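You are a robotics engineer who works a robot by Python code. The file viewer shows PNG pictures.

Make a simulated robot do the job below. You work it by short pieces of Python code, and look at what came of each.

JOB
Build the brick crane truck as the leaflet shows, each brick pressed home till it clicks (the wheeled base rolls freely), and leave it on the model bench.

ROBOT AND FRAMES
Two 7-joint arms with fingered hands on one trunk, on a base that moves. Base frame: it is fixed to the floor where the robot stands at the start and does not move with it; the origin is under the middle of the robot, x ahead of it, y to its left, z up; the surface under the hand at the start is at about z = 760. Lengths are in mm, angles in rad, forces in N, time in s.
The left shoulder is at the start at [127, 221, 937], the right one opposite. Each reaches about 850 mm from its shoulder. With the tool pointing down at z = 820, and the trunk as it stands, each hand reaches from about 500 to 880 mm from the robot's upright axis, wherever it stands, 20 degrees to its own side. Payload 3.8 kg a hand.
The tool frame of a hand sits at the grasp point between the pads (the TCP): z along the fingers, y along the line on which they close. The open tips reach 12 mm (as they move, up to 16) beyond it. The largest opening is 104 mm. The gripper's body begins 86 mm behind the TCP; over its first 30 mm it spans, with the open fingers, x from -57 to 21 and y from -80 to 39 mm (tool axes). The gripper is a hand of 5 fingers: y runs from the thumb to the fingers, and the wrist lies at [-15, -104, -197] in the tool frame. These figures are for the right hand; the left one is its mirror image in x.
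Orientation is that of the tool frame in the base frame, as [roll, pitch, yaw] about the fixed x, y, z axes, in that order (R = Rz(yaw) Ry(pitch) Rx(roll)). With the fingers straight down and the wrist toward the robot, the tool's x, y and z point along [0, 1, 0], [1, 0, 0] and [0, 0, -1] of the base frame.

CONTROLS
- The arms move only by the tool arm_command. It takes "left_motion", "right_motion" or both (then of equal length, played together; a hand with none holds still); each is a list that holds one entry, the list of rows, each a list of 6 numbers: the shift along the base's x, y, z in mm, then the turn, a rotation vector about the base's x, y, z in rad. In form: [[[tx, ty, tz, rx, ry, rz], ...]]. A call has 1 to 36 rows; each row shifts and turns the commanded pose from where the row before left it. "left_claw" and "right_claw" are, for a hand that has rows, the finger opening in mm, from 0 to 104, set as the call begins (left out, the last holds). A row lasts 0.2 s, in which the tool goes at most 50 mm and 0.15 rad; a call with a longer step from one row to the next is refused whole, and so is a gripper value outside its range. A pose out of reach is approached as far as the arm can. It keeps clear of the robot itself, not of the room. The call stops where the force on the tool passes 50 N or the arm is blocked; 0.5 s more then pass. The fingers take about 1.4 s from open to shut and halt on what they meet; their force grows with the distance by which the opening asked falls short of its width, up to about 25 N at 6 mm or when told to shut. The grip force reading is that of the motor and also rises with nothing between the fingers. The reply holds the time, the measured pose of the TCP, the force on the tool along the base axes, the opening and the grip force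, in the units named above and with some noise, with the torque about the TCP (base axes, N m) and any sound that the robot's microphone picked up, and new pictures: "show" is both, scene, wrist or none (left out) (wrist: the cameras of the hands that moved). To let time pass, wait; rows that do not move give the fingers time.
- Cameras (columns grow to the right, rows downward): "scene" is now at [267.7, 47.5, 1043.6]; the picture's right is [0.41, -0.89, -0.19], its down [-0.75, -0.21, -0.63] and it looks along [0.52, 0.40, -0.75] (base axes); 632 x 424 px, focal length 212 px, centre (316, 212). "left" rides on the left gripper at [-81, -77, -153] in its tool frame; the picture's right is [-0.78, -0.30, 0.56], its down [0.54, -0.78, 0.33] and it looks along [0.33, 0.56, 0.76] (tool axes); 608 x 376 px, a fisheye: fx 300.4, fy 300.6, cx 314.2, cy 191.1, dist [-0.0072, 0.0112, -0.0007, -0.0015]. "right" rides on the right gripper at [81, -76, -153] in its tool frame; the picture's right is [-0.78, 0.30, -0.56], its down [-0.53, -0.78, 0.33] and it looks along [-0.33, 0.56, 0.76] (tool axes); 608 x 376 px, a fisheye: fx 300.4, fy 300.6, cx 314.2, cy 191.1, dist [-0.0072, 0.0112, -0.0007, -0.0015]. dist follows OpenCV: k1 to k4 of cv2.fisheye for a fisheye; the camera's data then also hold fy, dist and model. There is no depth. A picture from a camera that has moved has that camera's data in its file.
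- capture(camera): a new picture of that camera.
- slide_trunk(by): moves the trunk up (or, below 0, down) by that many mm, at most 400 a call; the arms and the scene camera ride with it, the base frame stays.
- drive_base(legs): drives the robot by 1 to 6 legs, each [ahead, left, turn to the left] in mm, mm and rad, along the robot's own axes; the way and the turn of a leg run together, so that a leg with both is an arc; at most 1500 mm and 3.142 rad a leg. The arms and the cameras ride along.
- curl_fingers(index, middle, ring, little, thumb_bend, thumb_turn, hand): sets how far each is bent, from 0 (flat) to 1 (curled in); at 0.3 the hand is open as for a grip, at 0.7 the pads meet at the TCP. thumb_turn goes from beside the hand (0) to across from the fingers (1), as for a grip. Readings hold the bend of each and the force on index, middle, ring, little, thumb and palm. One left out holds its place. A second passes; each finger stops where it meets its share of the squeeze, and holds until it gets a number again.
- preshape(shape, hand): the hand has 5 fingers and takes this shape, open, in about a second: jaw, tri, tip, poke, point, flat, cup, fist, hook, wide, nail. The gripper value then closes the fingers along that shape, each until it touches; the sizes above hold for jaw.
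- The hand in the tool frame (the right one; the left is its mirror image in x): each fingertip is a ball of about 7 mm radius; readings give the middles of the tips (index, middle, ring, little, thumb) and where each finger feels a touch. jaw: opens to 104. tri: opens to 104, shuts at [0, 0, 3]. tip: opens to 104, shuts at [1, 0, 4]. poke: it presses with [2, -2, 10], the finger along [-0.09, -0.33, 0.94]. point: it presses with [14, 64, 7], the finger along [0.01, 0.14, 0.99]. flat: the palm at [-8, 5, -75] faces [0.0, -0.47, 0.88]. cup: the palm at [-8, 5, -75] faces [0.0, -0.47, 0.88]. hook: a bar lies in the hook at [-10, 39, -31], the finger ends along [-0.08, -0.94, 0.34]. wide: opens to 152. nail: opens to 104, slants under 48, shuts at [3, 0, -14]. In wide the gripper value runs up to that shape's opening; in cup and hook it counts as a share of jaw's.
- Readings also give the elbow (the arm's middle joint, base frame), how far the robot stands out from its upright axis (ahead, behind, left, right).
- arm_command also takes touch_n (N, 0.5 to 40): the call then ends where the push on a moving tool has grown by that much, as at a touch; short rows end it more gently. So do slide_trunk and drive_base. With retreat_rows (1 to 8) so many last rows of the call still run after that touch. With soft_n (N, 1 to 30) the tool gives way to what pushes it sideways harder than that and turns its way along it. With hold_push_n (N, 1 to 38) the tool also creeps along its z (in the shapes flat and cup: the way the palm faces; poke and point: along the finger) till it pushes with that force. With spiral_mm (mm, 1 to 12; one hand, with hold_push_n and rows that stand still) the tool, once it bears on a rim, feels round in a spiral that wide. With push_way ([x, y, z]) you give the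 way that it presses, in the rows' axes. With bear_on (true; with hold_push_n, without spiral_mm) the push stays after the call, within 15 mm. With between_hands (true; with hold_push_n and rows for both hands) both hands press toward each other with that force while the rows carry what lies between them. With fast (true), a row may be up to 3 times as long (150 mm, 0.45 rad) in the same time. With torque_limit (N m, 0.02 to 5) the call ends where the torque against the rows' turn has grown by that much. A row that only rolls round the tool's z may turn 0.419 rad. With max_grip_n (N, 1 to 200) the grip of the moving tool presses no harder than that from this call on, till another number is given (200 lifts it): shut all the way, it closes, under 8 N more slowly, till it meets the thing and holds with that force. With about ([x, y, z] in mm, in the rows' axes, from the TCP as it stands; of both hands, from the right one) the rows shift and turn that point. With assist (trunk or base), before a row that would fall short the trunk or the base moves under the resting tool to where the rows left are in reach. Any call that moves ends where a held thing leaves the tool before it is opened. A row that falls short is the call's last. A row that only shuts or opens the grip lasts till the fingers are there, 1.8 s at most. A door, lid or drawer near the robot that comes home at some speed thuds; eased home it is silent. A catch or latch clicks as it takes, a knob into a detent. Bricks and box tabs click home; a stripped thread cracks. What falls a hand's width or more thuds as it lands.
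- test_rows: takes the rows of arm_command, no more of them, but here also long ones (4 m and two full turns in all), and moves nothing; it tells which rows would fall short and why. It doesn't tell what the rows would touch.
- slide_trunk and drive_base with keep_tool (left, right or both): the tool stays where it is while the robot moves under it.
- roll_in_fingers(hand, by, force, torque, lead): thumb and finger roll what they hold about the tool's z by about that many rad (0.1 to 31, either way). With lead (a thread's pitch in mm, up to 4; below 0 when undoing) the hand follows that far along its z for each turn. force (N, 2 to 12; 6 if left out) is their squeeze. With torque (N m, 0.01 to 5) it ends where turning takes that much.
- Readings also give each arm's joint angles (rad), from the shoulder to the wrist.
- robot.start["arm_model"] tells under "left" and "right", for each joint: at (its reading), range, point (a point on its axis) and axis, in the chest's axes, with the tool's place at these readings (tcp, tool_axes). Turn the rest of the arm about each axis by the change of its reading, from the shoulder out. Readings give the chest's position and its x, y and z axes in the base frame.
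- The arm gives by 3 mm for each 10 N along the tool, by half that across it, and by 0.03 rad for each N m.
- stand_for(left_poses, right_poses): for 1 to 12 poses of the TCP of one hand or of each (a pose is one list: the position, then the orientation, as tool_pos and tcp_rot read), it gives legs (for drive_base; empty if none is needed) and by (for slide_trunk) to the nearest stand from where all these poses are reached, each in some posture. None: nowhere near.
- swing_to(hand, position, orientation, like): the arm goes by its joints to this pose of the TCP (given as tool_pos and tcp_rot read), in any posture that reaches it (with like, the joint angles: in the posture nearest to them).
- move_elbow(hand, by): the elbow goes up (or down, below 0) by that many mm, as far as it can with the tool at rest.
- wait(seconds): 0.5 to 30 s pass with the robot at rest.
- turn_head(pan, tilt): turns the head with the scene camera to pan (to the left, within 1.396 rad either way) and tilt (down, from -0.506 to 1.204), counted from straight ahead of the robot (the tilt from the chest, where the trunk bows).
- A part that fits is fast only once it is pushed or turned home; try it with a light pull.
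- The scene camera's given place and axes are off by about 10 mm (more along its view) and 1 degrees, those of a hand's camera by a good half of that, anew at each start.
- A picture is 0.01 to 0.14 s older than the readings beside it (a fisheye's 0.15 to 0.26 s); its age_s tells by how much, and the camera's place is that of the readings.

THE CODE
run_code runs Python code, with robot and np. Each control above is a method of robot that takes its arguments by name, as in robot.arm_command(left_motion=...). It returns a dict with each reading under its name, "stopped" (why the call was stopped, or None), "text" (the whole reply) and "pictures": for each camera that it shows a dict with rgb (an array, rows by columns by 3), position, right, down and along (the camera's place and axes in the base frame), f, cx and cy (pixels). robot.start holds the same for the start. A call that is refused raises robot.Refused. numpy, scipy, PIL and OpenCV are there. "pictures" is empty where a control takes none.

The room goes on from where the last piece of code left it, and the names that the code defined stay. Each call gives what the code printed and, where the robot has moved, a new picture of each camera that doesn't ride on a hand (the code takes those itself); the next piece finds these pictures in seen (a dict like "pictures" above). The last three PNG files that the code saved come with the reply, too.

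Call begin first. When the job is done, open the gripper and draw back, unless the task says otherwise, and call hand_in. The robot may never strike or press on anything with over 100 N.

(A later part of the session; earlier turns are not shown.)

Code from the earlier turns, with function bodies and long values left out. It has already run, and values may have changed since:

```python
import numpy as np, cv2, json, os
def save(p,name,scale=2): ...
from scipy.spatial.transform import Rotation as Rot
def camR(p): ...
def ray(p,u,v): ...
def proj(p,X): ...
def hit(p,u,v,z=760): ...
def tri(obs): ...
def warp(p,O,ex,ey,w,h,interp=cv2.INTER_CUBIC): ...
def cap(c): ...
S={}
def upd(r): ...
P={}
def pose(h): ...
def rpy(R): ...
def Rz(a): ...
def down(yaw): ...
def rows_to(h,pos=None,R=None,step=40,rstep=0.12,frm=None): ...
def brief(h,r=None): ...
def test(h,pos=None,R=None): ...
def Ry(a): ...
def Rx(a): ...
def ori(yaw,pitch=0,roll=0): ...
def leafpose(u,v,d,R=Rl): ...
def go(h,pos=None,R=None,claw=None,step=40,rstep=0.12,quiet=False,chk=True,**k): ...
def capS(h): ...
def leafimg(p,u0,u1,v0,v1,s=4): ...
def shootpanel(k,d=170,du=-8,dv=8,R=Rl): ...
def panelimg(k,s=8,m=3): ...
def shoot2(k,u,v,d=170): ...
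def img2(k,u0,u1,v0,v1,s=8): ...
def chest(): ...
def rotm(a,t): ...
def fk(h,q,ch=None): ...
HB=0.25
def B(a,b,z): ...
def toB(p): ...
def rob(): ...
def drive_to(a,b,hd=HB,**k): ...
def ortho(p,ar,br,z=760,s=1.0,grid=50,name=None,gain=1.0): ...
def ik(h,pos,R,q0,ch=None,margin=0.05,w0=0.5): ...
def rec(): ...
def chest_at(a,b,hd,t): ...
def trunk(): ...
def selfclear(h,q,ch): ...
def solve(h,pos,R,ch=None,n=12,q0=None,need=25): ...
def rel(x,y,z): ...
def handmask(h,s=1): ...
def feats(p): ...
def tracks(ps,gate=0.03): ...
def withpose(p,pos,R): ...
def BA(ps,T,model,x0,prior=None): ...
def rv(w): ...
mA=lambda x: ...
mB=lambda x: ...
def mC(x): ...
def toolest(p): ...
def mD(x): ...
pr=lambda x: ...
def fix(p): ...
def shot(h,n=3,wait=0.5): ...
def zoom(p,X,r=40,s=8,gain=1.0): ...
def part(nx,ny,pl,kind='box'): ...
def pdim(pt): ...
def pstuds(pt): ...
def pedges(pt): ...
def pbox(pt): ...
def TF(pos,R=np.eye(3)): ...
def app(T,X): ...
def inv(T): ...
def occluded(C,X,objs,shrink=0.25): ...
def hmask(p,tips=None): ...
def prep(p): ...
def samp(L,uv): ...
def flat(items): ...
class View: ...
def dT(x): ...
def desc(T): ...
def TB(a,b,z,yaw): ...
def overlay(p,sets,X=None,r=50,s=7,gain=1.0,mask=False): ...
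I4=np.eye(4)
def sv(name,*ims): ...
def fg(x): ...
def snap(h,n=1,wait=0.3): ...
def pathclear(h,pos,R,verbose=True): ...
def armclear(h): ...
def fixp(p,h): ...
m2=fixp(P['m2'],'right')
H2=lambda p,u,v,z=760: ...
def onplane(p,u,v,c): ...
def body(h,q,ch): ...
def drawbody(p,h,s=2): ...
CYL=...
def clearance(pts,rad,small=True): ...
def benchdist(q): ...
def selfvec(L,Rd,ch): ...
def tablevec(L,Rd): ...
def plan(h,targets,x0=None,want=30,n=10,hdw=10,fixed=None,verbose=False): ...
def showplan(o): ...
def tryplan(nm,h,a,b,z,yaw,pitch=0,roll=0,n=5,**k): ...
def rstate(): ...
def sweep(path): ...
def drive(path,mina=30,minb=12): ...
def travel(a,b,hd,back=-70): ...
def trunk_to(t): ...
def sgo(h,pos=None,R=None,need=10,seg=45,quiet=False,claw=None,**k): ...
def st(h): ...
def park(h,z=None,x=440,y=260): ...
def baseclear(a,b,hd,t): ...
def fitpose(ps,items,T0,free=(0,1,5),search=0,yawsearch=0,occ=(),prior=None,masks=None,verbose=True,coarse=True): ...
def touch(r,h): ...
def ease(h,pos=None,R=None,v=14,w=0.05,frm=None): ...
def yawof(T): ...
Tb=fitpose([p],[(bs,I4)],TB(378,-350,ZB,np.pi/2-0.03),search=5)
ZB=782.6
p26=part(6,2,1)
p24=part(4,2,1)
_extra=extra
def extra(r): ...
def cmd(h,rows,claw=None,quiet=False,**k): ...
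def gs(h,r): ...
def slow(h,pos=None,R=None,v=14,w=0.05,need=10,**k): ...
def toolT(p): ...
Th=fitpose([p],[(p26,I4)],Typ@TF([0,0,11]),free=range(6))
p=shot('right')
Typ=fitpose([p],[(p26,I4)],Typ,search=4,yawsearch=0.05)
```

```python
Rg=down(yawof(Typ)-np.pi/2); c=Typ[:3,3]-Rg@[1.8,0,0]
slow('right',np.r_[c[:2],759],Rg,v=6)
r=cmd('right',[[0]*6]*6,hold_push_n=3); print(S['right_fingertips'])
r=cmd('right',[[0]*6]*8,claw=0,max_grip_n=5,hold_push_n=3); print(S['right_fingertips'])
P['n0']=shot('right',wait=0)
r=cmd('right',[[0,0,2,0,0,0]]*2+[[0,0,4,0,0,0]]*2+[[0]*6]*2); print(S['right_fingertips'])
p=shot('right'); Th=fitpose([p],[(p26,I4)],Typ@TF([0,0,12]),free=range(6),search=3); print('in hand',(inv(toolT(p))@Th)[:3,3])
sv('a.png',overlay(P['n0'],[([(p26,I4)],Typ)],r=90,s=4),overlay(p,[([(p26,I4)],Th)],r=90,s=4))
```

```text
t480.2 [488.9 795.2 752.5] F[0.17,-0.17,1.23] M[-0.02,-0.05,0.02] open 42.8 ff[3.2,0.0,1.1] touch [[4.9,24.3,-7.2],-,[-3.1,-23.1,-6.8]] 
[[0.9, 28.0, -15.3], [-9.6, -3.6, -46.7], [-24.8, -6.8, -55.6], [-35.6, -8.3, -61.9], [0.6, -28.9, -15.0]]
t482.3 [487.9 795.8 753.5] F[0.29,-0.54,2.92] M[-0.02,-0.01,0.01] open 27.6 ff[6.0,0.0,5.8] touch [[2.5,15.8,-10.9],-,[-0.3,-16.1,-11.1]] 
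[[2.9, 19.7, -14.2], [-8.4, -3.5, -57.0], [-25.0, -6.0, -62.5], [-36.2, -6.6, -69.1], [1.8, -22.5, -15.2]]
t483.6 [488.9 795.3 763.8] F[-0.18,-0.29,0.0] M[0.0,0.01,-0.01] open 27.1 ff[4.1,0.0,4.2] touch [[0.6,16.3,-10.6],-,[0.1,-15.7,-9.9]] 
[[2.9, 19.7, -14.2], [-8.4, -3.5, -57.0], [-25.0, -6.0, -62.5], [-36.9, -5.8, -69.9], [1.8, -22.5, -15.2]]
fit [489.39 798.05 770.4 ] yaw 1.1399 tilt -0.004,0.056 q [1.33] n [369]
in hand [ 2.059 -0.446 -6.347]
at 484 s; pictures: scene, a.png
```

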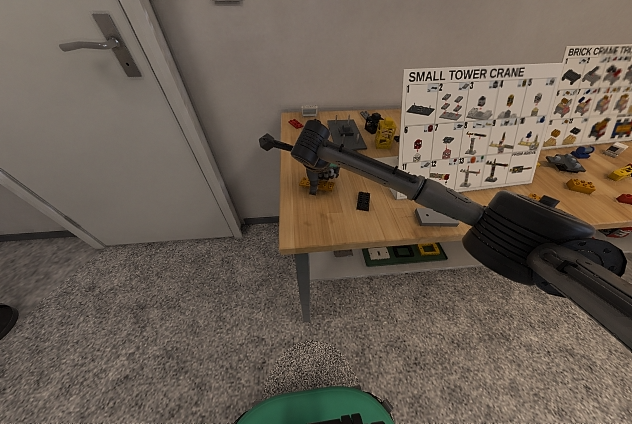

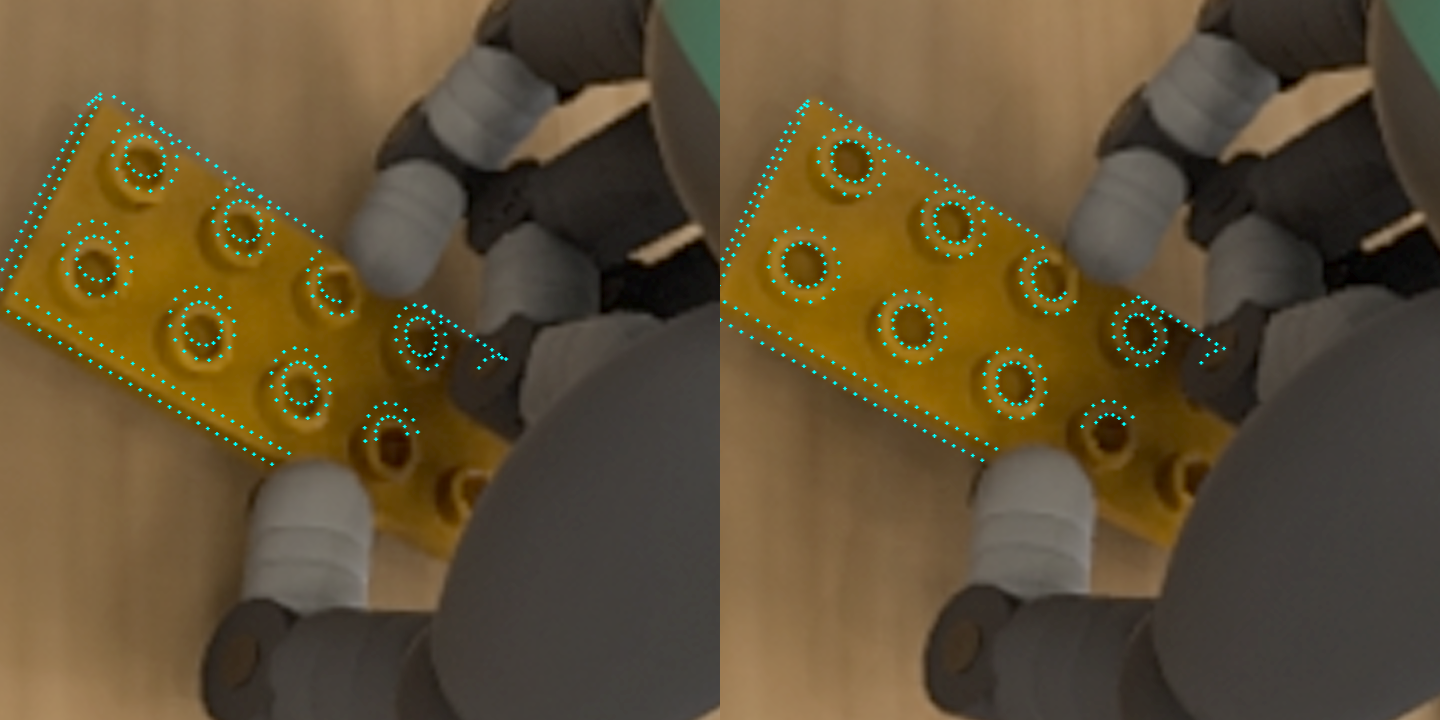

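```python
_hm=hmask
def hmask(p,tips=None):
    h=p['cam']
    if h=='scene': return np.ones(p['rgb'].shape[:2],np.uint8)*255
    if '_m' in p: return p['_m'].copy()
    m=np.ones((376,608),np.uint8)*255
    yy,xx=np.mgrid[:376,:608]; m[np.hypot(xx-304,yy-188)>318]=0; m[:3]=0;m[-3:]=0;m[:,:3]=0;m[:,-3:]=0
    sg=1 if h=='right' else -1
    def mir(P): P=np.array(P,float); return P if h=='right' else np.c_[608-P[:,0],P[:,1]]
    cv2.fillPoly(m,[mir([[398,150],[410,134],[440,138],[608,255],[608,376],[440,376],[440,305],[370,352],[338,340],[338,290],[345,268],[362,246],[384,234],[384,210],[398,200]]).astype(np.int32)],0)
    tips=p.get('tips')
    if tips is not None:
        tp,tR=p['tool']
        def capsule(A,Bq,r0,r1):
            for t in np.linspace(0,1,14):
                X=tp+tR@(A+(Bq-A)*t); uv=proj(p,X); rr=300*(r0+(r1-r0)*t)/np.linalg.norm(X-p['position'])
                cv2.circle(m,(int(round(uv[0])),int(round(uv[1]))),int(np.ceil(rr)),0,-1)
        nail=tips[4][2]<-8
        for k in(0,1):
            A=np.array(tips[k],float)
            if A[2]<-30:
                if k==1: cv2.fillPoly(m,[mir([[340,245],[352,215],[362,190],[400,180],[400,260],[350,275]]).astype(np.int32)],0)
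                continue
            J=np.array([A[0],0.62*A[1]+27,A[2]-45]) if not nail else np.array([A[0]+3*sg,A[1]+28,-48.]); K=np.array([A[0],38,-80.])
            capsule(A,J,8.5,11.5); capsule(J,K,11.5,12)
        A=np.array(tips[4],float); J=A+([0,-2,-24] if not nail else [0,-17,-15]); K=np.array([-2*sg,-36,-75.])
        capsule(A,J,8.5,10); capsule(J,K,10,15)
    p['_m']=m
    return m.copy()
HELD={}
def inhand(h,p=None,free=range(6),verbose=True,search=0):
    p=p or shot(h); pt,Tt=HELD[h]; T=fitpose([p],[(pt,I4)],toolT(p)@Tt,free=free,verbose=False,search=search); Tn=inv(toolT(p))@T
    d=inv(Tt)@Tn; v=View(p,[(pt,I4)],T)
    if verbose: print('in hand',Tn[:3,3].round(2),'change',d[:3,3].round(2),Rot.from_matrix(d[:3,:3]).as_rotvec().round(3),'q',round(v.score(T)/v.w.sum(),2),'| world',desc(T))
    HELD[h]=(pt,Tn); return p,T
HELD['right']=(p26,inv(toolT(p))@Th)
inhand('right')
r=slow('right',B(380,790,765),down(HB),v=10); gs('right',r); inhand('right')
r=upd(robot.drive_base(legs=[[0,-60,0]])); gs('right',r); inhand('right')
r=upd(robot.drive_base(legs=[[0,60,0]])); gs('right',r); p,T=inhand('right')
sv('a.png',overlay(p,[([(p26,I4)],T)],r=100,s=4,mask=True))
```

```text
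in hand [ 2.15 -0.51 -6.56] change [0.08 0.07 0.21] [-0.001 -0.     0.001] q 1.33 | world [489.31 798.24 770.53] yaw 1.1405 tilt -0.005,0.055
t487.9 [381.  789.5 764. ] F[0.2,0.7,0.3] M[0.02,0.0,0.01] open 27.1 ff[4.2,0.0,4.1] touch [[0.9,15.8,-9.9],-,[0.0,-15.4,-10.5]] 
in hand [ 2.   -0.44 -6.41] change [-0.14 -0.07 -0.15] [ 0.001  0.025 -0.004] q 1.36 | world [380.4  791.99 770.46] yaw 1.5745 tilt -0.002,0.074
t489.9 [378.6 731.  764.6] F[-0.1,0.4,0.1] M[-0.01,0.01,-0.04] open 27.1 ff[4.2,0.0,4.0] touch [[1.1,16.2,-10.0],-,[-0.2,-15.7,-10.1]] 
in hand [ 2.05 -0.51 -6.45] change [0.05 0.07 0.04] [ 0.004 -0.    -0.   ] q 1.34 | world [378.22 732.76 771.23] yaw 1.5738 tilt 0.002,0.075
t491.6 [380.  786.3 764.7] F[-0.2,0.0,-0.3] M[0.05,0.0,-0.03] open 27.1 ff[4.1,0.0,4.1] touch [[-0.4,15.7,-9.6],-,[-0.1,-16.4,-10.4]] 
in hand [ 1.96 -0.38 -6.38] change [-0.09 -0.13 -0.08] [-0.005  0.004 -0.001] q 1.37 | world [380.45 791.55 770.92] yaw 1.5739 tilt -0.003,0.078
at 492 s; pictures: scene, a.png
```

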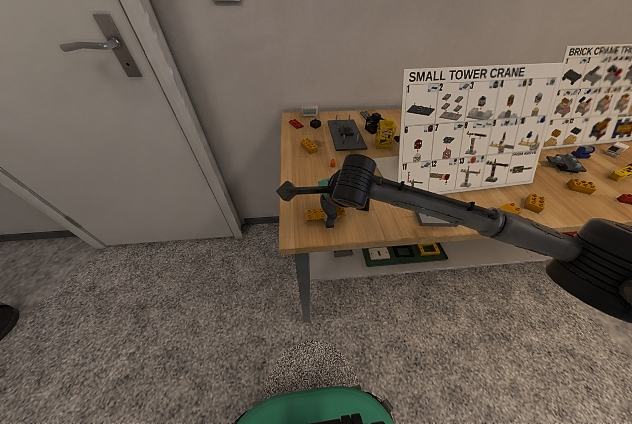

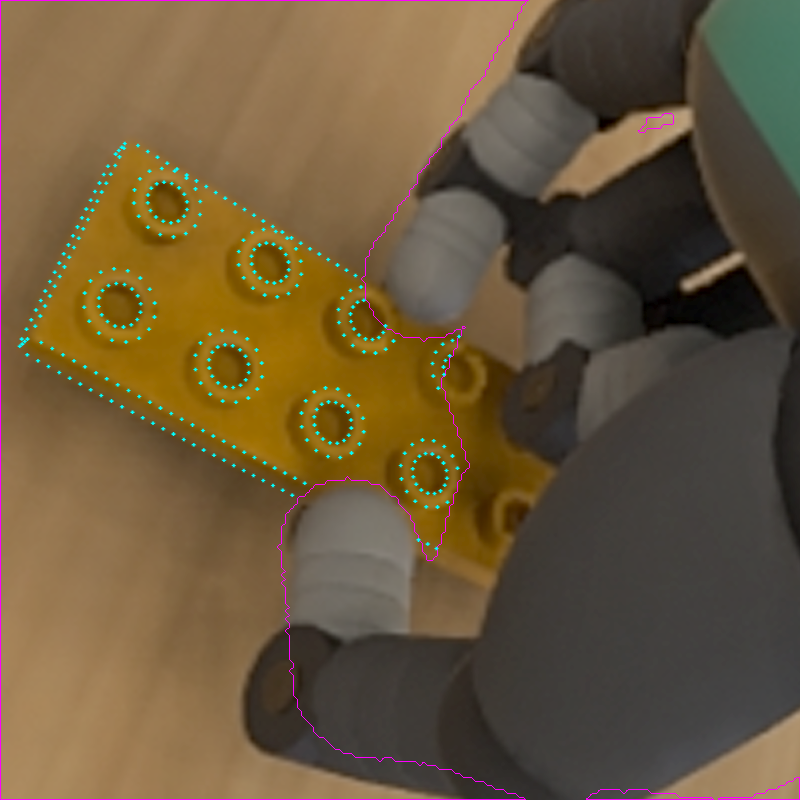

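```python
slow('right',B(345,790,800),v=8)
a0,b0,h0,_=rstate(); print(sweep([(a0,b0-680,h0)]))
drive([(a0,b0-680,h0)],mina=-10)
p,T=inhand('right'); save(p,'a.png',1.5)
```

```text
(219, 54)
stand [-162.4   197.83   -0.02  151.  ] sweep 219 54
in hand [ 1.09 -0.06 -4.76] change [-0.74 -0.31 -1.69] [-0.044  0.075  0.003] q 1.41 | world [349.07 104.73 805.2 ] yaw 1.5652 tilt -0.045,0.153
at 500 s; pictures: scene, a.png
```

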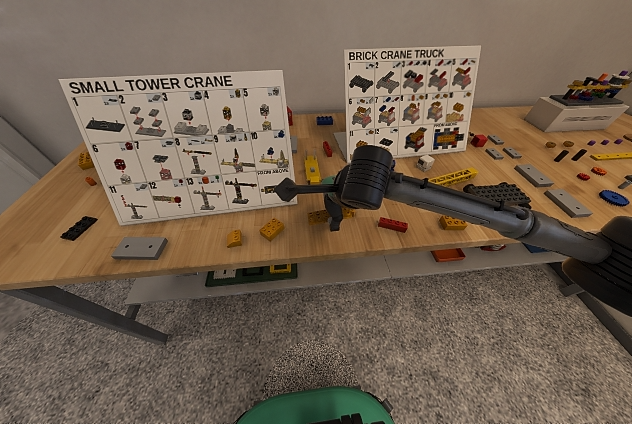

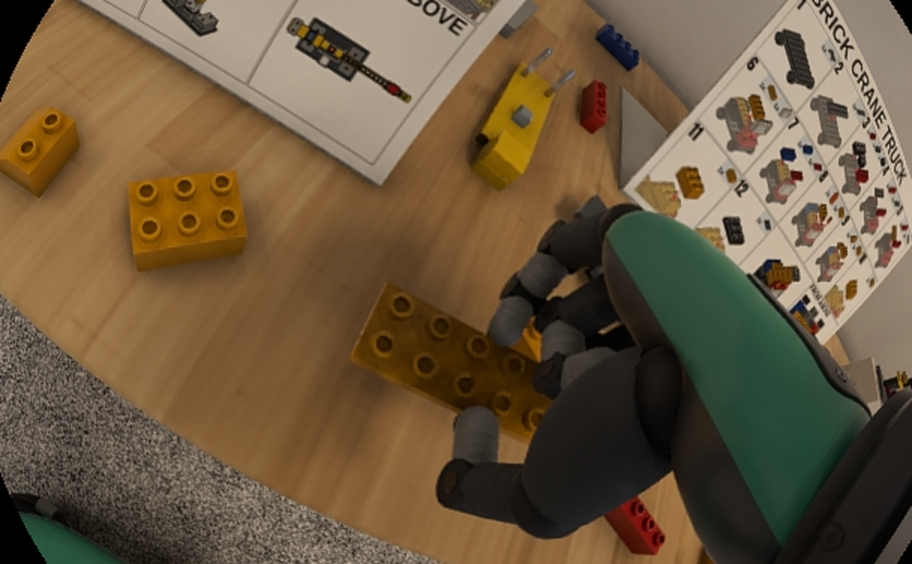

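```python
r=slow('right',B(345,110,768),v=6); gs('right',r); inhand('right')
r=upd(robot.wait(seconds=10)); gs('right',r); inhand('right')
r=cmd('right',[[0,0,-1,0,0,0]]*17,touch_n=1.5); r=cmd('right',[[0]*6]*4,hold_push_n=3); inhand('right')
r=cmd('right',[[0]*6]*6,claw=42)
p=shot('right'); Typ=fitpose([p],[(p26,I4)],TB(346,111,760,1.57),search=3)
r=cmd('right',[[0]*6]*4,hold_push_n=3)
r=cmd('right',[[0]*6]*8,claw=0,max_grip_n=10,hold_push_n=3)
r=cmd('right',[[0,0,2,0,0,0]]*2+[[0,0,3,0,0,0]]*2+[[0]*6]*2)
HELD['right']=(p26,inv(toolT(p))@Typ); p,T=inhand('right',search=3)
sv('a.png',overlay(p,[([(p26,I4)],T)],r=100,s=4))
```

```text
t502.8 [344.4 112.5 768.7] F[-0.6,-0.8,-0.6] M[-0.03,-0.02,0.03] open 26.5 ff[4.4,0.0,4.5] touch [[0.6,14.7,-9.0],-,[-2.1,-15.6,-8.6]] 
in hand [ 1.73 -0.46 -4.96] change [0.6  0.38 0.32] [ 0.016 -0.015  0.011] q 1.21 | world [344.07 114.48 773.88] yaw 1.5769 tilt -0.029,0.138
t513.3 [344.5 112.4 768.8] F[-0.01,0.04,-0.09] M[-0.01,0.0,-0.02] open 26.0 ff[4.3,0.0,4.2] touch [[-0.3,14.8,-8.9],-,[-0.6,-16.1,-6.3]] 
in hand [ 1.76 -0.47 -4.62] change [ 0.07  0.02 -0.33] [-0.018  0.007 -0.012] q 1.25 | world [344.06 114.51 773.55] yaw 1.5642 tilt -0.049,0.144
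t517.3 [346.3 113.8 755.1] F[-1.3,-0.4,0.7] M[-0.01,0.01,-0.02] open 26.1 ff[4.5,0.1,5.0] touch [[0.4,15.3,-8.6],-,[-0.9,-16.2,-7.2]] TOUCHSTOP
t518.2 [346.5 113.2 754.7] F[0.05,-0.34,1.91] M[0.03,0.03,0.04] open 26.1 ff[4.9,0.0,5.4] touch [[-0.3,15.0,-9.3],-,[-1.4,-15.6,-8.3]] 
in hand [ 2.46 -0.73 -5.5 ] change [0.57 0.22 0.98] [ 0.033 -0.142  0.006] q 1.26 | world [345.64 115.65 760.56] yaw 1.5749 tilt -0.014,0.002
t521.0 [345.7 111.9 754.8] F[-0.06,-0.07,0.52] M[0.0,-0.02,-0.01] open 41.3 ff[0.0,0.0,0.0] touchNone 
fit [345.68 114.35 760.  ] yaw 1.5757 tilt 0.000,0.000 q [1.18] n [401]
t522.4 [346.8 112.5 753.1] F[0.48,0.51,2.08] M[0.03,-0.04,0.02] open 41.9 ff[2.9,0.0,0.1] touch [[4.8,24.9,-6.2],-,-] 
t524.6 [345.4 111.2 753.2] F[0.65,-0.33,3.28] M[0.02,0.02,0.01] open 26.4 ff[10.3,0.0,10.1] touch [[-0.3,15.5,-10.5],-,[-0.4,-17.0,-8.9]] 
t525.9 [346.2 112.1 761.6] F[0.13,-0.11,-0.14] M[-0.01,0.02,0.01] open 25.8 ff[8.9,0.0,9.1] touch [[-0.3,15.4,-8.5],-,[0.1,-16.7,-8.6]] 
in hand [ 3.45 -0.9  -6.19] change [1.51 0.56 1.01] [-0.025  0.053 -0.015] q 1.25 | world [345.36 115.87 767.88] yaw 1.5601 tilt -0.026,0.052
at 526 s; pictures: scene, a.png
```

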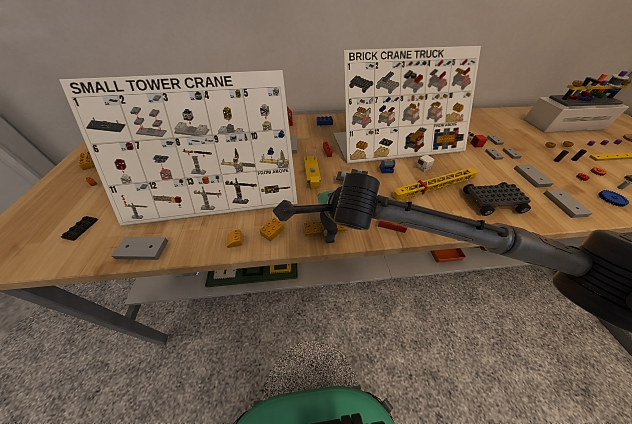

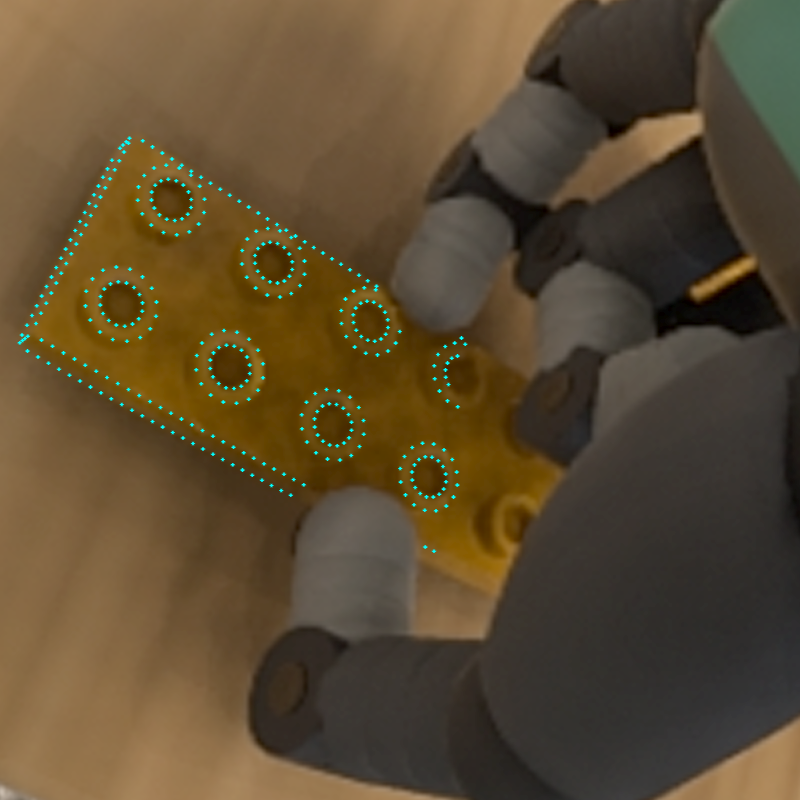

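```python
slow('right',B(346,112,766),v=3)
r=upd(robot.wait(seconds=20)); gs('right',r); inhand('right')
for k in range(2):
    r=slow('right',B(346,150,766),v=14); r=slow('right',B(346,70,766),v=14)
r=slow('right',B(346,70,766),v=14); gs('right',r); inhand('right')
for k in range(2):
    r=upd(robot.drive_base(legs=[[0,85,0]])); r=upd(robot.drive_base(legs=[[0,-85,0]]))
gs('right',r); inhand('right')
```

```text
t547.4 [344.4 112.6 766.5] F[0.07,-0.03,-0.09] M[0.02,0.02,-0.03] open 25.7 ff[8.8,0.1,8.9] touch [[0.3,14.9,-8.5],-,[-0.2,-16.6,-8.5]] 
in hand [ 3.57 -0.87 -6.14] change [ 0.12 -0.02 -0.04] [0.004 0.025 0.007] q 1.18 | world [344.27 116.08 772.91] yaw 1.5661 tilt -0.023,0.078
t557.6 [346.5  70.1 766.1] F[0.9,0.0,0.7] M[-0.03,0.02,-0.02] open 25.5 ff[8.7,0.1,8.8] touch [[-0.1,15.6,-9.3],-,[-0.3,-16.5,-7.8]] 
in hand [ 4.04 -1.39 -6.77] change [0.41 0.5  0.67] [0.011 0.028 0.   ] q 1.24 | world [345.26  74.11 773.24] yaw 1.5660 tilt -0.011,0.106
t564.0 [346.6  69.8 766.1] F[0.3,0.0,-0.6] M[0.01,-0.04,0.01] open 25.5 ff[8.7,0.0,8.8] touch [[0.3,15.2,-8.9],-,[0.4,-16.9,-7.8]] 
in hand [ 4.05 -1.41 -6.69] change [ 0.03  0.02 -0.07] [ 0.003 -0.003  0.001] q 1.23 | world [345.08  73.45 773.09] yaw 1.5665 tilt -0.005,0.103
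at 564 s; pictures: scene
```

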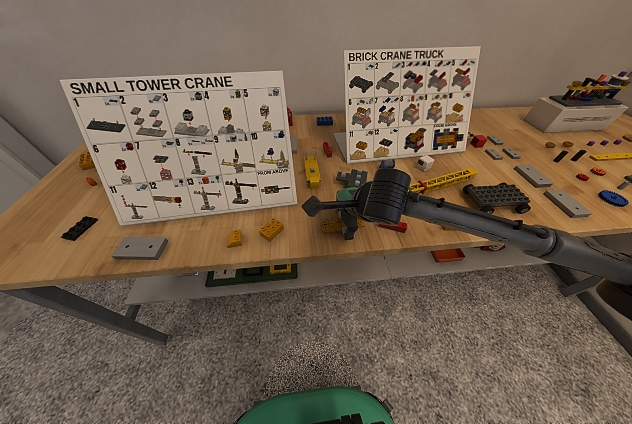

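```python
slow('right',B(346,105,762),v=8)
r=cmd('right',[[0,0,-1,0,0,0]]*8,quiet=True); r=cmd('right',[[0]*6]*4,hold_push_n=2)
r=cmd('right',[[0]*6]*6,claw=42,quiet=True); slow('right',pose('right')[0]+[0,0,50],v=10)
p=shot('right'); Typ=fitpose([p],[(p26,I4)],TB(345,109,760,1.57),search=3)
park('right')
CYL['mastY']=(690,535,36,850); CYL['mastK']=(783,530,36,828)
Rg=down(HB-1.45)
tg=[(B(892,527,755),Rg),(B(892,527,870),Rg),(B(820,750,870),Rg),(B(620,800,840),down(HB-1.0))]
for hd in(-1.45,-1.2,-0.9,-0.2):
    o=plan('left',tg,n=3,want=45,fixed={2:hd}); showplan(o[0])
```

```text
t569.1 [346.6 105.1 755.5] F[-0.55,-0.16,2.25] M[0.01,0.03,0.02] open 25.7 ff[9.5,0.0,10.1] touch [[-0.3,14.9,-9.0],-,[0.8,-15.3,-8.6]] 
fit [345.98 108.42 760.  ] yaw 1.5700 tilt 0.000,0.000 q [1.51] n [554]
  cost 134 err 0.7 clear [(34, 27), (34, 27), (61, 5), (67, 5)] base 102 stand [ 402.72 1232.43   -1.45  137.61] q [ 1.65  0.64 -1.52  0.59  1.57 -0.77 -0.06]
  cost 107 err 0.7 clear [(34, 27), (34, 27), (95, 31), (91, 31)] base 22 stand [ 56.73 633.12  -1.2  117.95] q [ 0.01  1.56 -0.01  0.72  2.42 -1.14 -1.33]
  cost 2912 err 7.9 clear [(30, 34), (37, 27), (-1, 2), (26, 1)] base 7 stand [ 481.25 1189.86   -0.9    68.1 ] q [ 1.72 -0.28 -0.56  0.45  0.52 -1.08 -0.05]
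  cost 9226 err 20.2 clear [(25, 34), (33, 5), (95, 31), (91, 31)] base -4 stand [ 75.11 483.37  -0.2   33.2 ] q [ 2.06  0.37 -1.41  0.45  2.01 -1.34 -1.2 ]
at 578 s; pictures: scene
```

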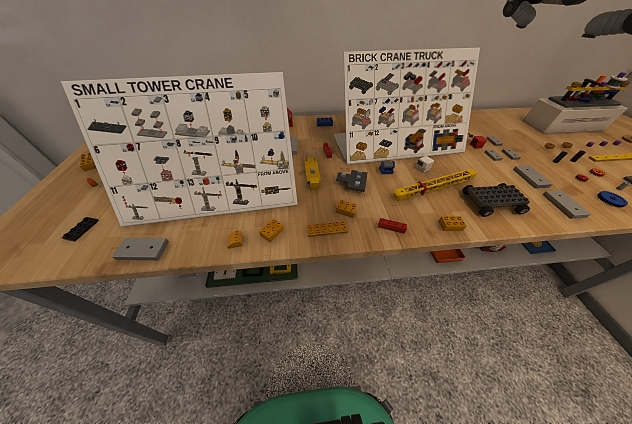

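```python
upd(robot.preshape(shape='nail',hand='left'))
trunk_to(200)
drive([(-130,200,-0.02),(-130,200,-1.2),(-130,630,-1.2),(50,630,-1.2)],minb=10)
upd(robot.turn_head(pan=1.1,tilt=0.5)); st('left')
sgo('left',B(650,650,1130),down(HB-1.2),claw=42)
trunk_to(130); st('left')
sgo('left',B(720,750,1000),down(HB-1.2))
sgo('left',B(830,640,920),Rg)
p=shot('left'); P['g1']=p; save(p,'a.png')
```

```text
stand [ 49.82 634.09  -1.19 198.  ] sweep 29 53
left [ 450.96  319.46 1177.1 ] yaw -1.5988 tilt 0.002,-0.004 clear (57, 5) F [0.3, -0.1, 0.1] open 97.5 grip 0.1 q [ 1.78  1.18 -0.77  1.95  1.66 -1.74  0.38]
left [ 650.79  650.2  1129.7 ] yaw -1.1978 tilt -0.005,-0.001 clear (153, 31) F [0.4, -0.4, 0.4] open 42.0 grip 0.0 q [ 1.85  2.29 -0.95  1.86  1.97 -1.65 -0.31]
left [ 650.33  650.01 1061.8 ] yaw -1.1978 tilt -0.003,-0.002 clear (100, 31) F [0.2, -0.4, -0.4] open 42.0 grip 0.1 q [ 1.84  2.4  -0.89  1.84  2.08 -1.62 -0.39]
left [ 720.69  750.53 1001.3 ] yaw -1.1988 tilt -0.007,-0.003 clear (179, 31) F [0.5, -0.1, -0.7] open 42.2 grip 0.1 q [ 1.91  2.41 -1.09  1.51  2.   -1.66 -0.78]
left [830.83 639.43 917.1 ] yaw -1.4538 tilt 0.009,-0.002 clear (99, 27) F [-0.2, -0.6, -0.7] open 42.2 grip 0.0 q [ 1.92  1.95 -1.34  1.09  1.99 -1.52 -1.09]
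at 608 s; pictures: scene, a.png
```

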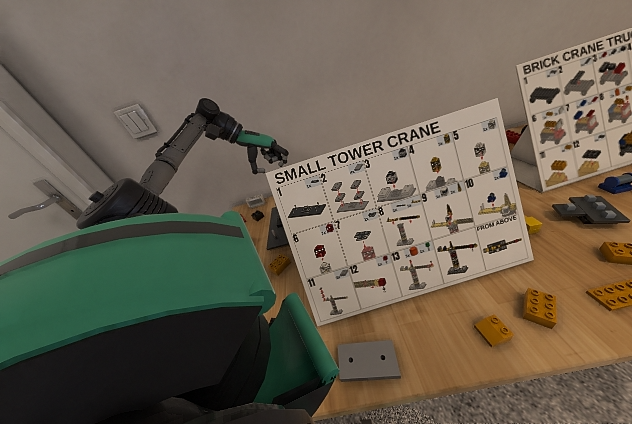

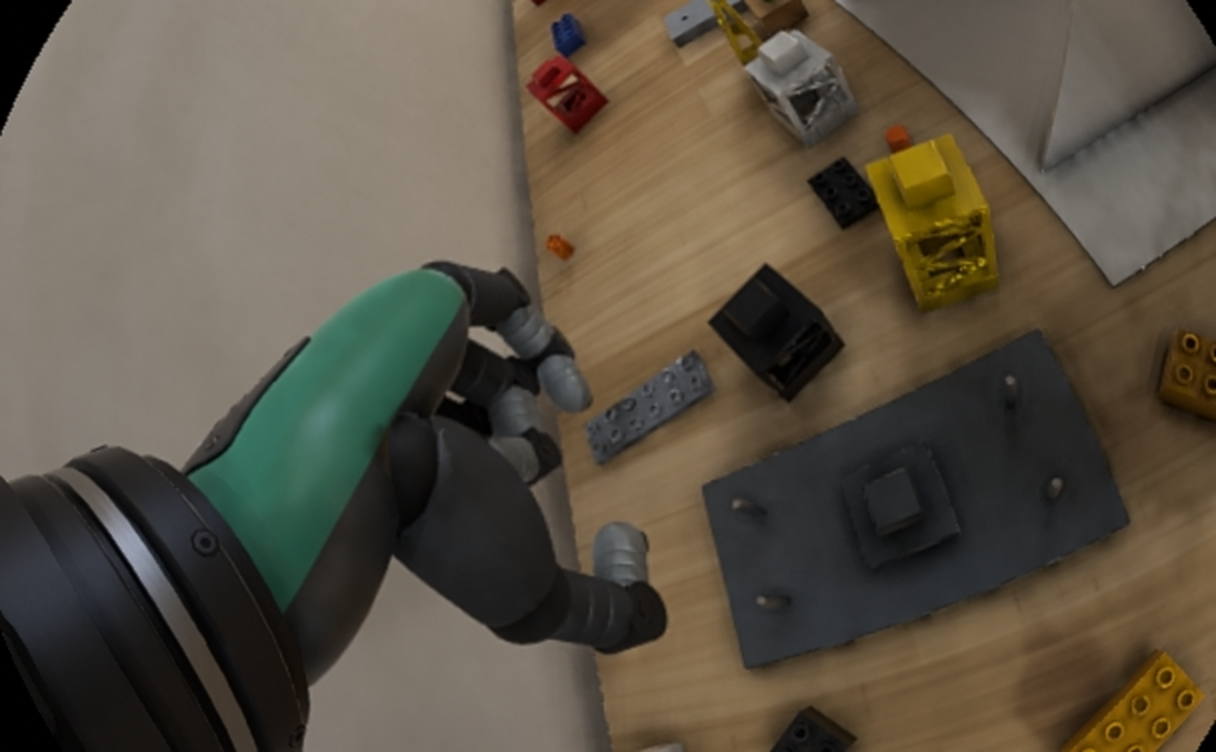

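```python
print(toB(hit(p,650/2,405/2,766)))
Tg=fitpose([p],[(p26,I4)],TF(hit(p,650/2,408/2,766)*[1,1,0]+[0,0,760],Rz(HB+0.12)),search=5,yawsearch=0.1)
for nm,u1,u2 in[('mastK',(755,303),(650,730)),]:
    X,e=tri([(p,u1[0]/2,u1[1]/2),(m2,473/2,510/2)]); print(nm,toB(X),e)
X,e=tri([(p,921/2,166/2),(m2,407/2,596/2)]); print('mastY',toB(X),e)
Rg=down(yawof(Tg)-np.pi/2)
print(test('left',np.r_[Tg[:2,3],850],Rg)['text'][:120]); print(test('left',np.r_[Tg[:2,3],752],Rg)['text'][:220]); print(pathclear('left',np.r_[Tg[:2,3],752],Rg))
```

```text
[887.872 532.819 766.   ]
fit [893.37 531.48 760.  ] yaw 0.1214 tilt 0.000,0.000 q [1.08] n [636]
mastK [787.238 545.541 829.078] [array([-2.1, -0. ]), array([-1. ,  0.5])]
mastY [685.032 542.87  856.329] [array([-2.9, -0.4]), array([-1.6,  0.3])]
every row is in reach
left fingertips at the last pose, as now bent (base frame): [[743.0, 709.0, 865.0], [740.0, 741.0,
every row is in reach
left fingertips at the last pose, as now bent (base frame): [[743.0, 709.0, 767.0], [740.0, 741.0, 800.0], [755.0, 751.0, 808.0], [765.0, 757.0, 815.0], [721.0, 762.0, 768.0]]
(17, 35, np.float64(0.0))
at 608 s; pictures: scene
```

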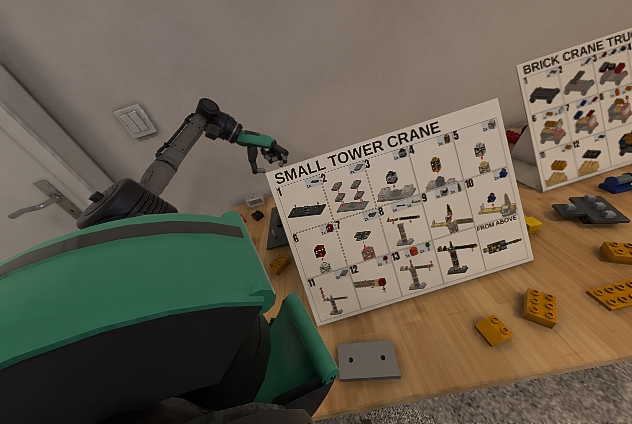

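```python
for k in('cbase1','cbase2'): CYL.pop(k,None)
CYL.update(pin1=(840,632,7,802),pin2=(840,686,7,802),pin3=(693,633,7,802),pin4=(693,688,7,802),cbaseC=(765,657,35,797),mastY=(687,540,36,860),mastK=(786,540,36,832))
def gyaw(T,k): return yawof(T)+k*np.pi/2
def nailpick(h,pt,T,k,op=42,F=10,dx=0.0,need=10,hover=795):
    slow(h,np.r_[T[:2,3],hover],down(gyaw(T,k)),v=16,claw=op,need=need)
    p=shot(h); T=fitpose([p],[(pt,I4)],T,search=2); R=down(gyaw(T,k)); c=T[:3,3]-R@[dx,0,0]
    slow(h,np.r_[c[:2],764],R,v=8,need=need)
    p=shot(h); T=fitpose([p],[(pt,I4)],T,coarse=False); Tt=inv(toolT(p))@T; e=Tt[:3,3]-[dx,0,0]; print('offset',Tt[:3,3].round(2))
    d=p['tool'][1]@[e[0],e[1],0]
    cmd(h,[[d[0]/2,d[1]/2,-3,0,0,0]]*2,quiet=True)
    cmd(h,[[0]*6]*7,hold_push_n=3)
    cmd(h,[[0]*6]*8,claw=0,max_grip_n=F,hold_push_n=3); z0=pose(h)[0][2]
    cmd(h,[[0,0,1,0,0,0]]*2+[[0,0,2,0,0,0]]*3+[[0]*6]*2)
    p=shot(h); Tg=T.copy(); Tg[:3,3]=p['tool'][0]+p['tool'][1]@[dx,0,-6.5]; HELD[h]=(pt,inv(toolT(p))@Tg); p,Th=inhand(h,p,search=2)
    sv('a.png',overlay(p,[([(pt,I4)],Th)],r=100,s=4,gain=1.3)); return Th
slow('left',np.r_[Tg[:2,3],870],Rg,v=20)
nailpick('left',p26,Tg,-1); st('left')
```

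```text
fit [892.29 531.84 760.  ] yaw 0.1177 tilt 0.000,0.000 q [1.25] n [509]
fit [892.27 531.44 760.  ] yaw 0.1145 tilt 0.000,0.000 q [1.05] n [460]
offset [ 0.87 -0.28  4.08]
t620.7 [893.3 531.3 752. ] F[0.3,-0.07,1.28] M[-0.02,-0.01,0.05] open 41.7 ff[3.7,0.0,1.0] touch [[-5.1,24.2,-7.1],-,[2.0,-23.8,-7.6]] 
t622.8 [892.2 532.7 753.4] F[0.25,-0.19,3.17] M[-0.01,0.02,0.02] open 26.8 ff[10.5,0.1,9.7] touch [[-0.9,14.5,-10.4],-,[1.0,-16.1,-8.6]] 
t624.4 [893.3 532.3 759.9] F[0.24,-0.23,0.26] M[-0.01,-0.02,0.02] open 26.4 ff[8.4,0.0,8.6] touch [[-0.3,15.1,-9.5],-,[0.7,-16.7,-9.3]] 
in hand [-0.26 -1.43 -6.77] change [-0.26  1.43  0.27] [-0.008 -0.061  0.007] q 1.34 | world [892.73 533.84 766.13] yaw 0.1214 tilt -0.009,-0.061
left [893.25 532.25 759.7 ] yaw -1.4528 tilt 0.004,0.001 clear (24, 5) F [0.8, -1.0, -0.4] open 26.4 grip 9.7 q [ 1.48  1.46 -1.54  0.54  2.49 -1.19 -1.41]
at 625 s; pictures: scene, a.png
```

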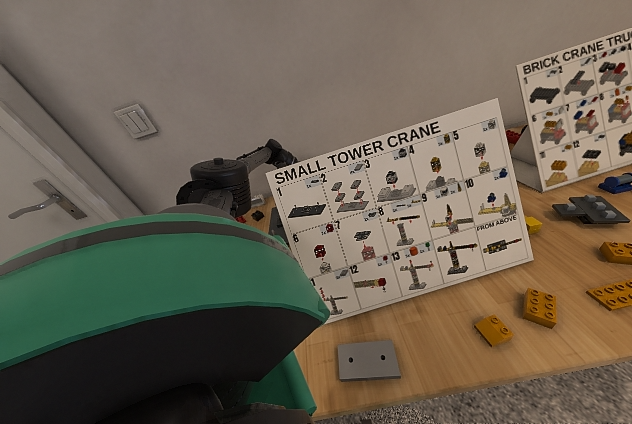

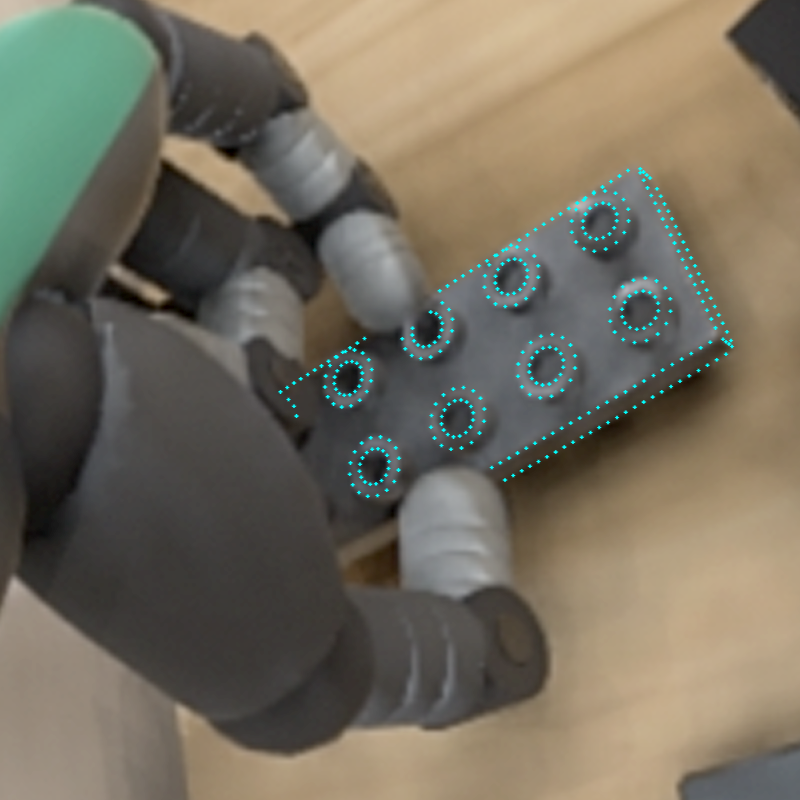

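```python
slow('left',B(893,540,825),v=8); inhand('left'); st('left')
slow('left',B(860,700,830),v=12); inhand('left')
slow('left',B(700,790,815),v=12); 
slow('left',B(600,790,800),down(HB-1.57),v=12); inhand('left'); st('left')
a0,b0,h0,_=rstate(); print(sweep([(a0-255,b0,h0)]))
```

```text
in hand [ 1.04 -0.4  -4.8 ] change [ 1.18 -1.02 -2.05] [-0.002 -0.06   0.009] q 1.46 | world [893.38 541.   829.79] yaw 0.1314 tilt -0.012,-0.120
left [892.4  540.62 825.  ] yaw -1.4528 tilt 0.004,0.001 clear (32, 27) F [0.4, -0.6, -1.0] open 26.4 grip 10.5 q [ 1.63  1.54 -1.41  0.63  2.23 -1.3  -1.27]
in hand [-0.55 -2.34 -6.74] change [-1.33  1.94  2.14] [-0.004 -0.017 -0.001] q 1.44 | world [860.1  701.87 834.77] yaw 0.1305 tilt -0.017,-0.137
Traceback (most recent call last):
  File "code73", line 5, in <module>
    slow('left',B(600,790,800),down(HB-1.57),v=12); inhand('left'); st('left')
    ~~~~^^^^^^^^^^^^^^^^^^^^^^^^^^^^^^^^^^^^^^^^^^
  File "code62", line 24, in slow
    if not tt.startswith('every'): raise RuntimeError(tt)
                                   ^^^^^^^^^^^^^^^^^^^^^^
RuntimeError: left hand would fall short: row 5, 6, 7, 8, 9, 10, 12 (row 5: joint 2, 5 at its end (1 is at the shoulder); short by 12.0 mm and 0.017 rad; another posture of the arm reaches the last pose; with assist the robot looks for a place from which the rows are in reach)
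at 643 s; pictures: scene
```

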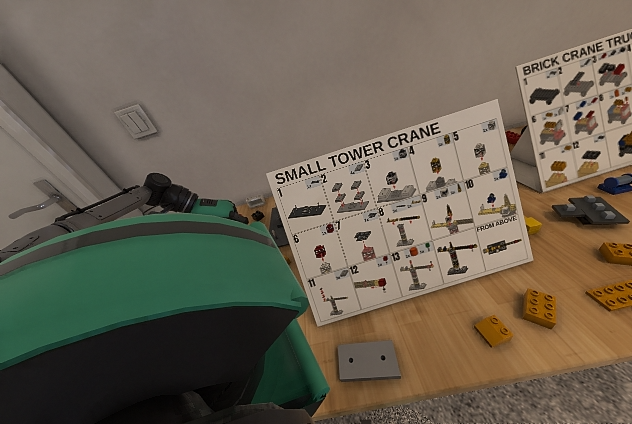

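```python
def inhand(h,p=None,free=range(6),verbose=True,search=0,sz=0.4):
    p=p or shot(h); pt,Tt=HELD[h]; Ti=inv(toolT(p)); z0=Tt[2,3]
    pr=(lambda T:4*np.log1p(((Ti@T)[2,3]-z0)**2/sz**2)*3) if sz else None
    T=fitpose([p],[(pt,I4)],toolT(p)@Tt,free=free,verbose=False,search=search,prior=pr); Tn=Ti@T
    d=inv(Tt)@Tn; v=View(p,[(pt,I4)],T)
    if verbose: print('in hand',Tn[:3,3].round(2),'change',d[:3,3].round(2),Rot.from_matrix(d[:3,:3]).as_rotvec().round(3),'q',round(v.score(T)/v.w.sum(),2),'| world',desc(T))
    HELD[h]=(pt,Tn); return p,T
def carry(a,b,leg=200,mina=15):
    a0,b0,h0,_=rstate(); mb,ma=sweep([(a,b,h0)])
    if mb<10 or ma<mina: raise RuntimeError(f'sweep {mb} {ma}')
    while True:
        p,h1=rob(); dl=Rz(-h1)@(B(a,b,0)-p); n=np.linalg.norm(dl)
        if n<10: break
        k=int(np.ceil(n/leg)); r=upd(robot.drive_base(legs=[[float(dl[0]/k),float(dl[1]/k),float(np.clip(HB+h0-h1,-0.02,0.02))]]))
        if r['stopped']: raise RuntimeError(r['stopped'])
    print('stand',np.round(rstate(),2))
st('left')
a0,b0,h0,_=rstate(); carry(a0-250,b0); inhand('left')
slow('left',B(345,720,805),down(HB-1.57),v=12); inhand('left'); st('left')
```

```text
left [700.38 791.84 815.6 ] yaw -1.4548 tilt 0.008,0.003 clear (65, 31) F [0.1, -0.2, -0.7] open 25.7 grip 9.8 q [ 1.7   2.55 -1.68  1.52  2.36 -1.26 -1.48]
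stand [-194.91  635.58   -1.19  129.  ]
in hand [-0.05 -2.3  -6.61] change [ 0.48 -0.05 -0.2 ] [ 0.009 -0.028 -0.006] q 1.57 | world [452.27 792.49 822.01] yaw 0.1238 tilt -0.005,-0.169
Traceback (most recent call last):
  File "code74", line 20, in <module>
    slow('left',B(345,720,805),down(HB-1.57),v=12); inhand('left'); st('left')
    ~~~~^^^^^^^^^^^^^^^^^^^^^^^^^^^^^^^^^^^^^^^^^^
  File "code62", line 24, in slow
    if not tt.startswith('every'): raise RuntimeError(tt)
                                   ^^^^^^^^^^^^^^^^^^^^^^
RuntimeError: left hand would fall short: row 5, 6, 7, 8, 9, 10, 11, 12, 14 (row 5: joint 2, 5 at its end (1 is at the shoulder); short by 10.0 mm and 0.0 rad; another posture of the arm reaches the last pose; with assist the robot looks for a place from which the rows are in reach)
at 647 s; pictures: scene
```

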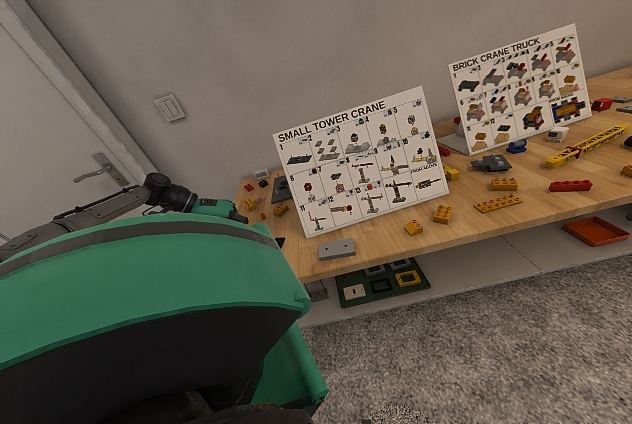

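```python
a0,b0,h0,_=rstate(); carry(a0-105,b0)
tp=toB(pose('left')[0]); print(tp)
slow('left',B(tp[0],tp[1]-30,768),v=8)
cmd('left',[[0,0,-1.5,0,0,0]]*8,quiet=True); cmd('left',[[0]*6]*5,hold_push_n=3); inhand('left')
slow('left',B(tp[0],tp[1]-30,808),v=6); inhand('left'); st('left')
a0,b0,h0,_=rstate(); carry(a0,b0-400); inhand('left'); st('left')
```

```text
stand [-301.23  633.52   -1.19  129.  ]
[348.858 790.258 814.3  ]
t654.4 [348.1 758.2 754.8] F[-0.24,0.29,1.0] M[0.02,0.03,0.0] open 25.8 ff[9.5,0.0,10.3] touch [[1.3,14.8,-8.5],-,[1.1,-17.3,-7.7]] 
in hand [ 1.52 -0.84 -6.58] change [ 1.53 -1.47 -0.29] [-0.033 -0.099 -0.028] q 0.55 | world [349.25 759.61 761.03] yaw 0.0952 tilt -0.032,-0.269
in hand [ 0.54 -1.98 -6.44] change [-1.01  1.12  0.16] [ 0.06  -0.023  0.027] q 1.49 | world [347.76 763.64 812.82] yaw 0.1247 tilt 0.020,-0.290
left [347.53 761.6  806.9 ] yaw -1.4568 tilt 0.006,0.003 clear (142, 32) F [-0.1, -0.7, -0.6] open 25.8 grip 10.2 q [ 1.7   2.54 -1.69  1.59  2.35 -1.19 -1.43]
stand [-301.52  232.22   -1.19  129.  ]
in hand [-0.58 -2.74 -6.28] change [-1.11  0.77  0.15] [-0.017  0.027 -0.015] q 1.57 | world [346.71 365.14 811.41] yaw 0.1102 tilt 0.007,-0.263
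left [347.68 362.86 805.4 ] yaw -1.4558 tilt 0.005,0.002 clear (58, 33) F [0.6, -0.5, 0.2] open 24.5 grip 10.3 q [ 1.7   2.54 -1.69  1.59  2.35 -1.19 -1.43]
at 665 s; pictures: scene
```

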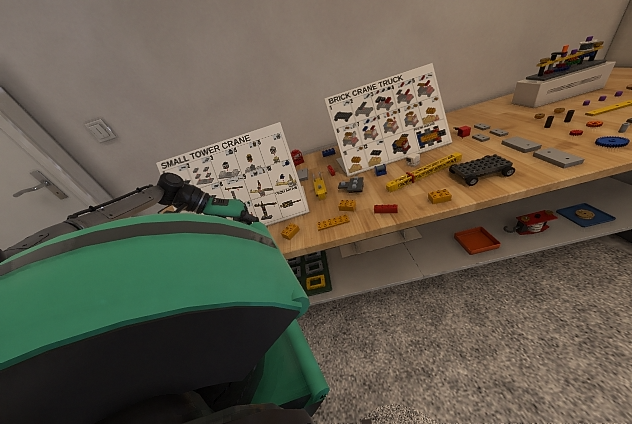

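```python
p=shot('left'); sv('a.png',overlay(p,[([(p26,I4)],toolT(p)@HELD['left'][1])],r=100,s=4,gain=1.3)); print(S['left_fingertips'],S['left_bend'])
a0,b0,h0,_=rstate(); carry(a0+5,b0+50)
tp=toB(pose('left')[0]); slow('left',B(tp[0],tp[1]-3,772),v=6)
cmd('left',[[0,0,-1.5,0,0,0]]*11,quiet=True); cmd('left',[[0]*6]*4,hold_push_n=2)
cmd('left',[[0]*6]*6,claw=42,quiet=True); slow('left',pose('left')[0]+[0,0,50],v=10)
p=shot('left'); Tg=fitpose([p],[(p26,I4)],TB(tp[0],tp[1],760,0.11),search=4); save(p,'b.png',1.5)
```

```text
[[-3.6, 19.4, -13.4], [7.9, -2.2, -58.8], [25.5, -4.3, -66.4], [37.0, -4.8, -70.4], [-2.7, -21.9, -14.4]] [0.71, 1.0, 1.0, 1.0, 0.5, 1.0]
stand [-299.51  284.55   -1.2   129.  ]
t672.4 [351.9 409.8 756.8] F[-0.23,0.26,1.72] M[0.02,0.01,-0.01] open 25.5 ff[9.8,0.1,10.4] touch [[-0.2,15.4,-9.4],-,[-0.3,-16.5,-6.5]] 
fit [350.84 411.06 760.  ] yaw 0.1264 tilt 0.000,0.000 q [1.52] n [513]
at 677 s; pictures: scene, a.png, b.png
```

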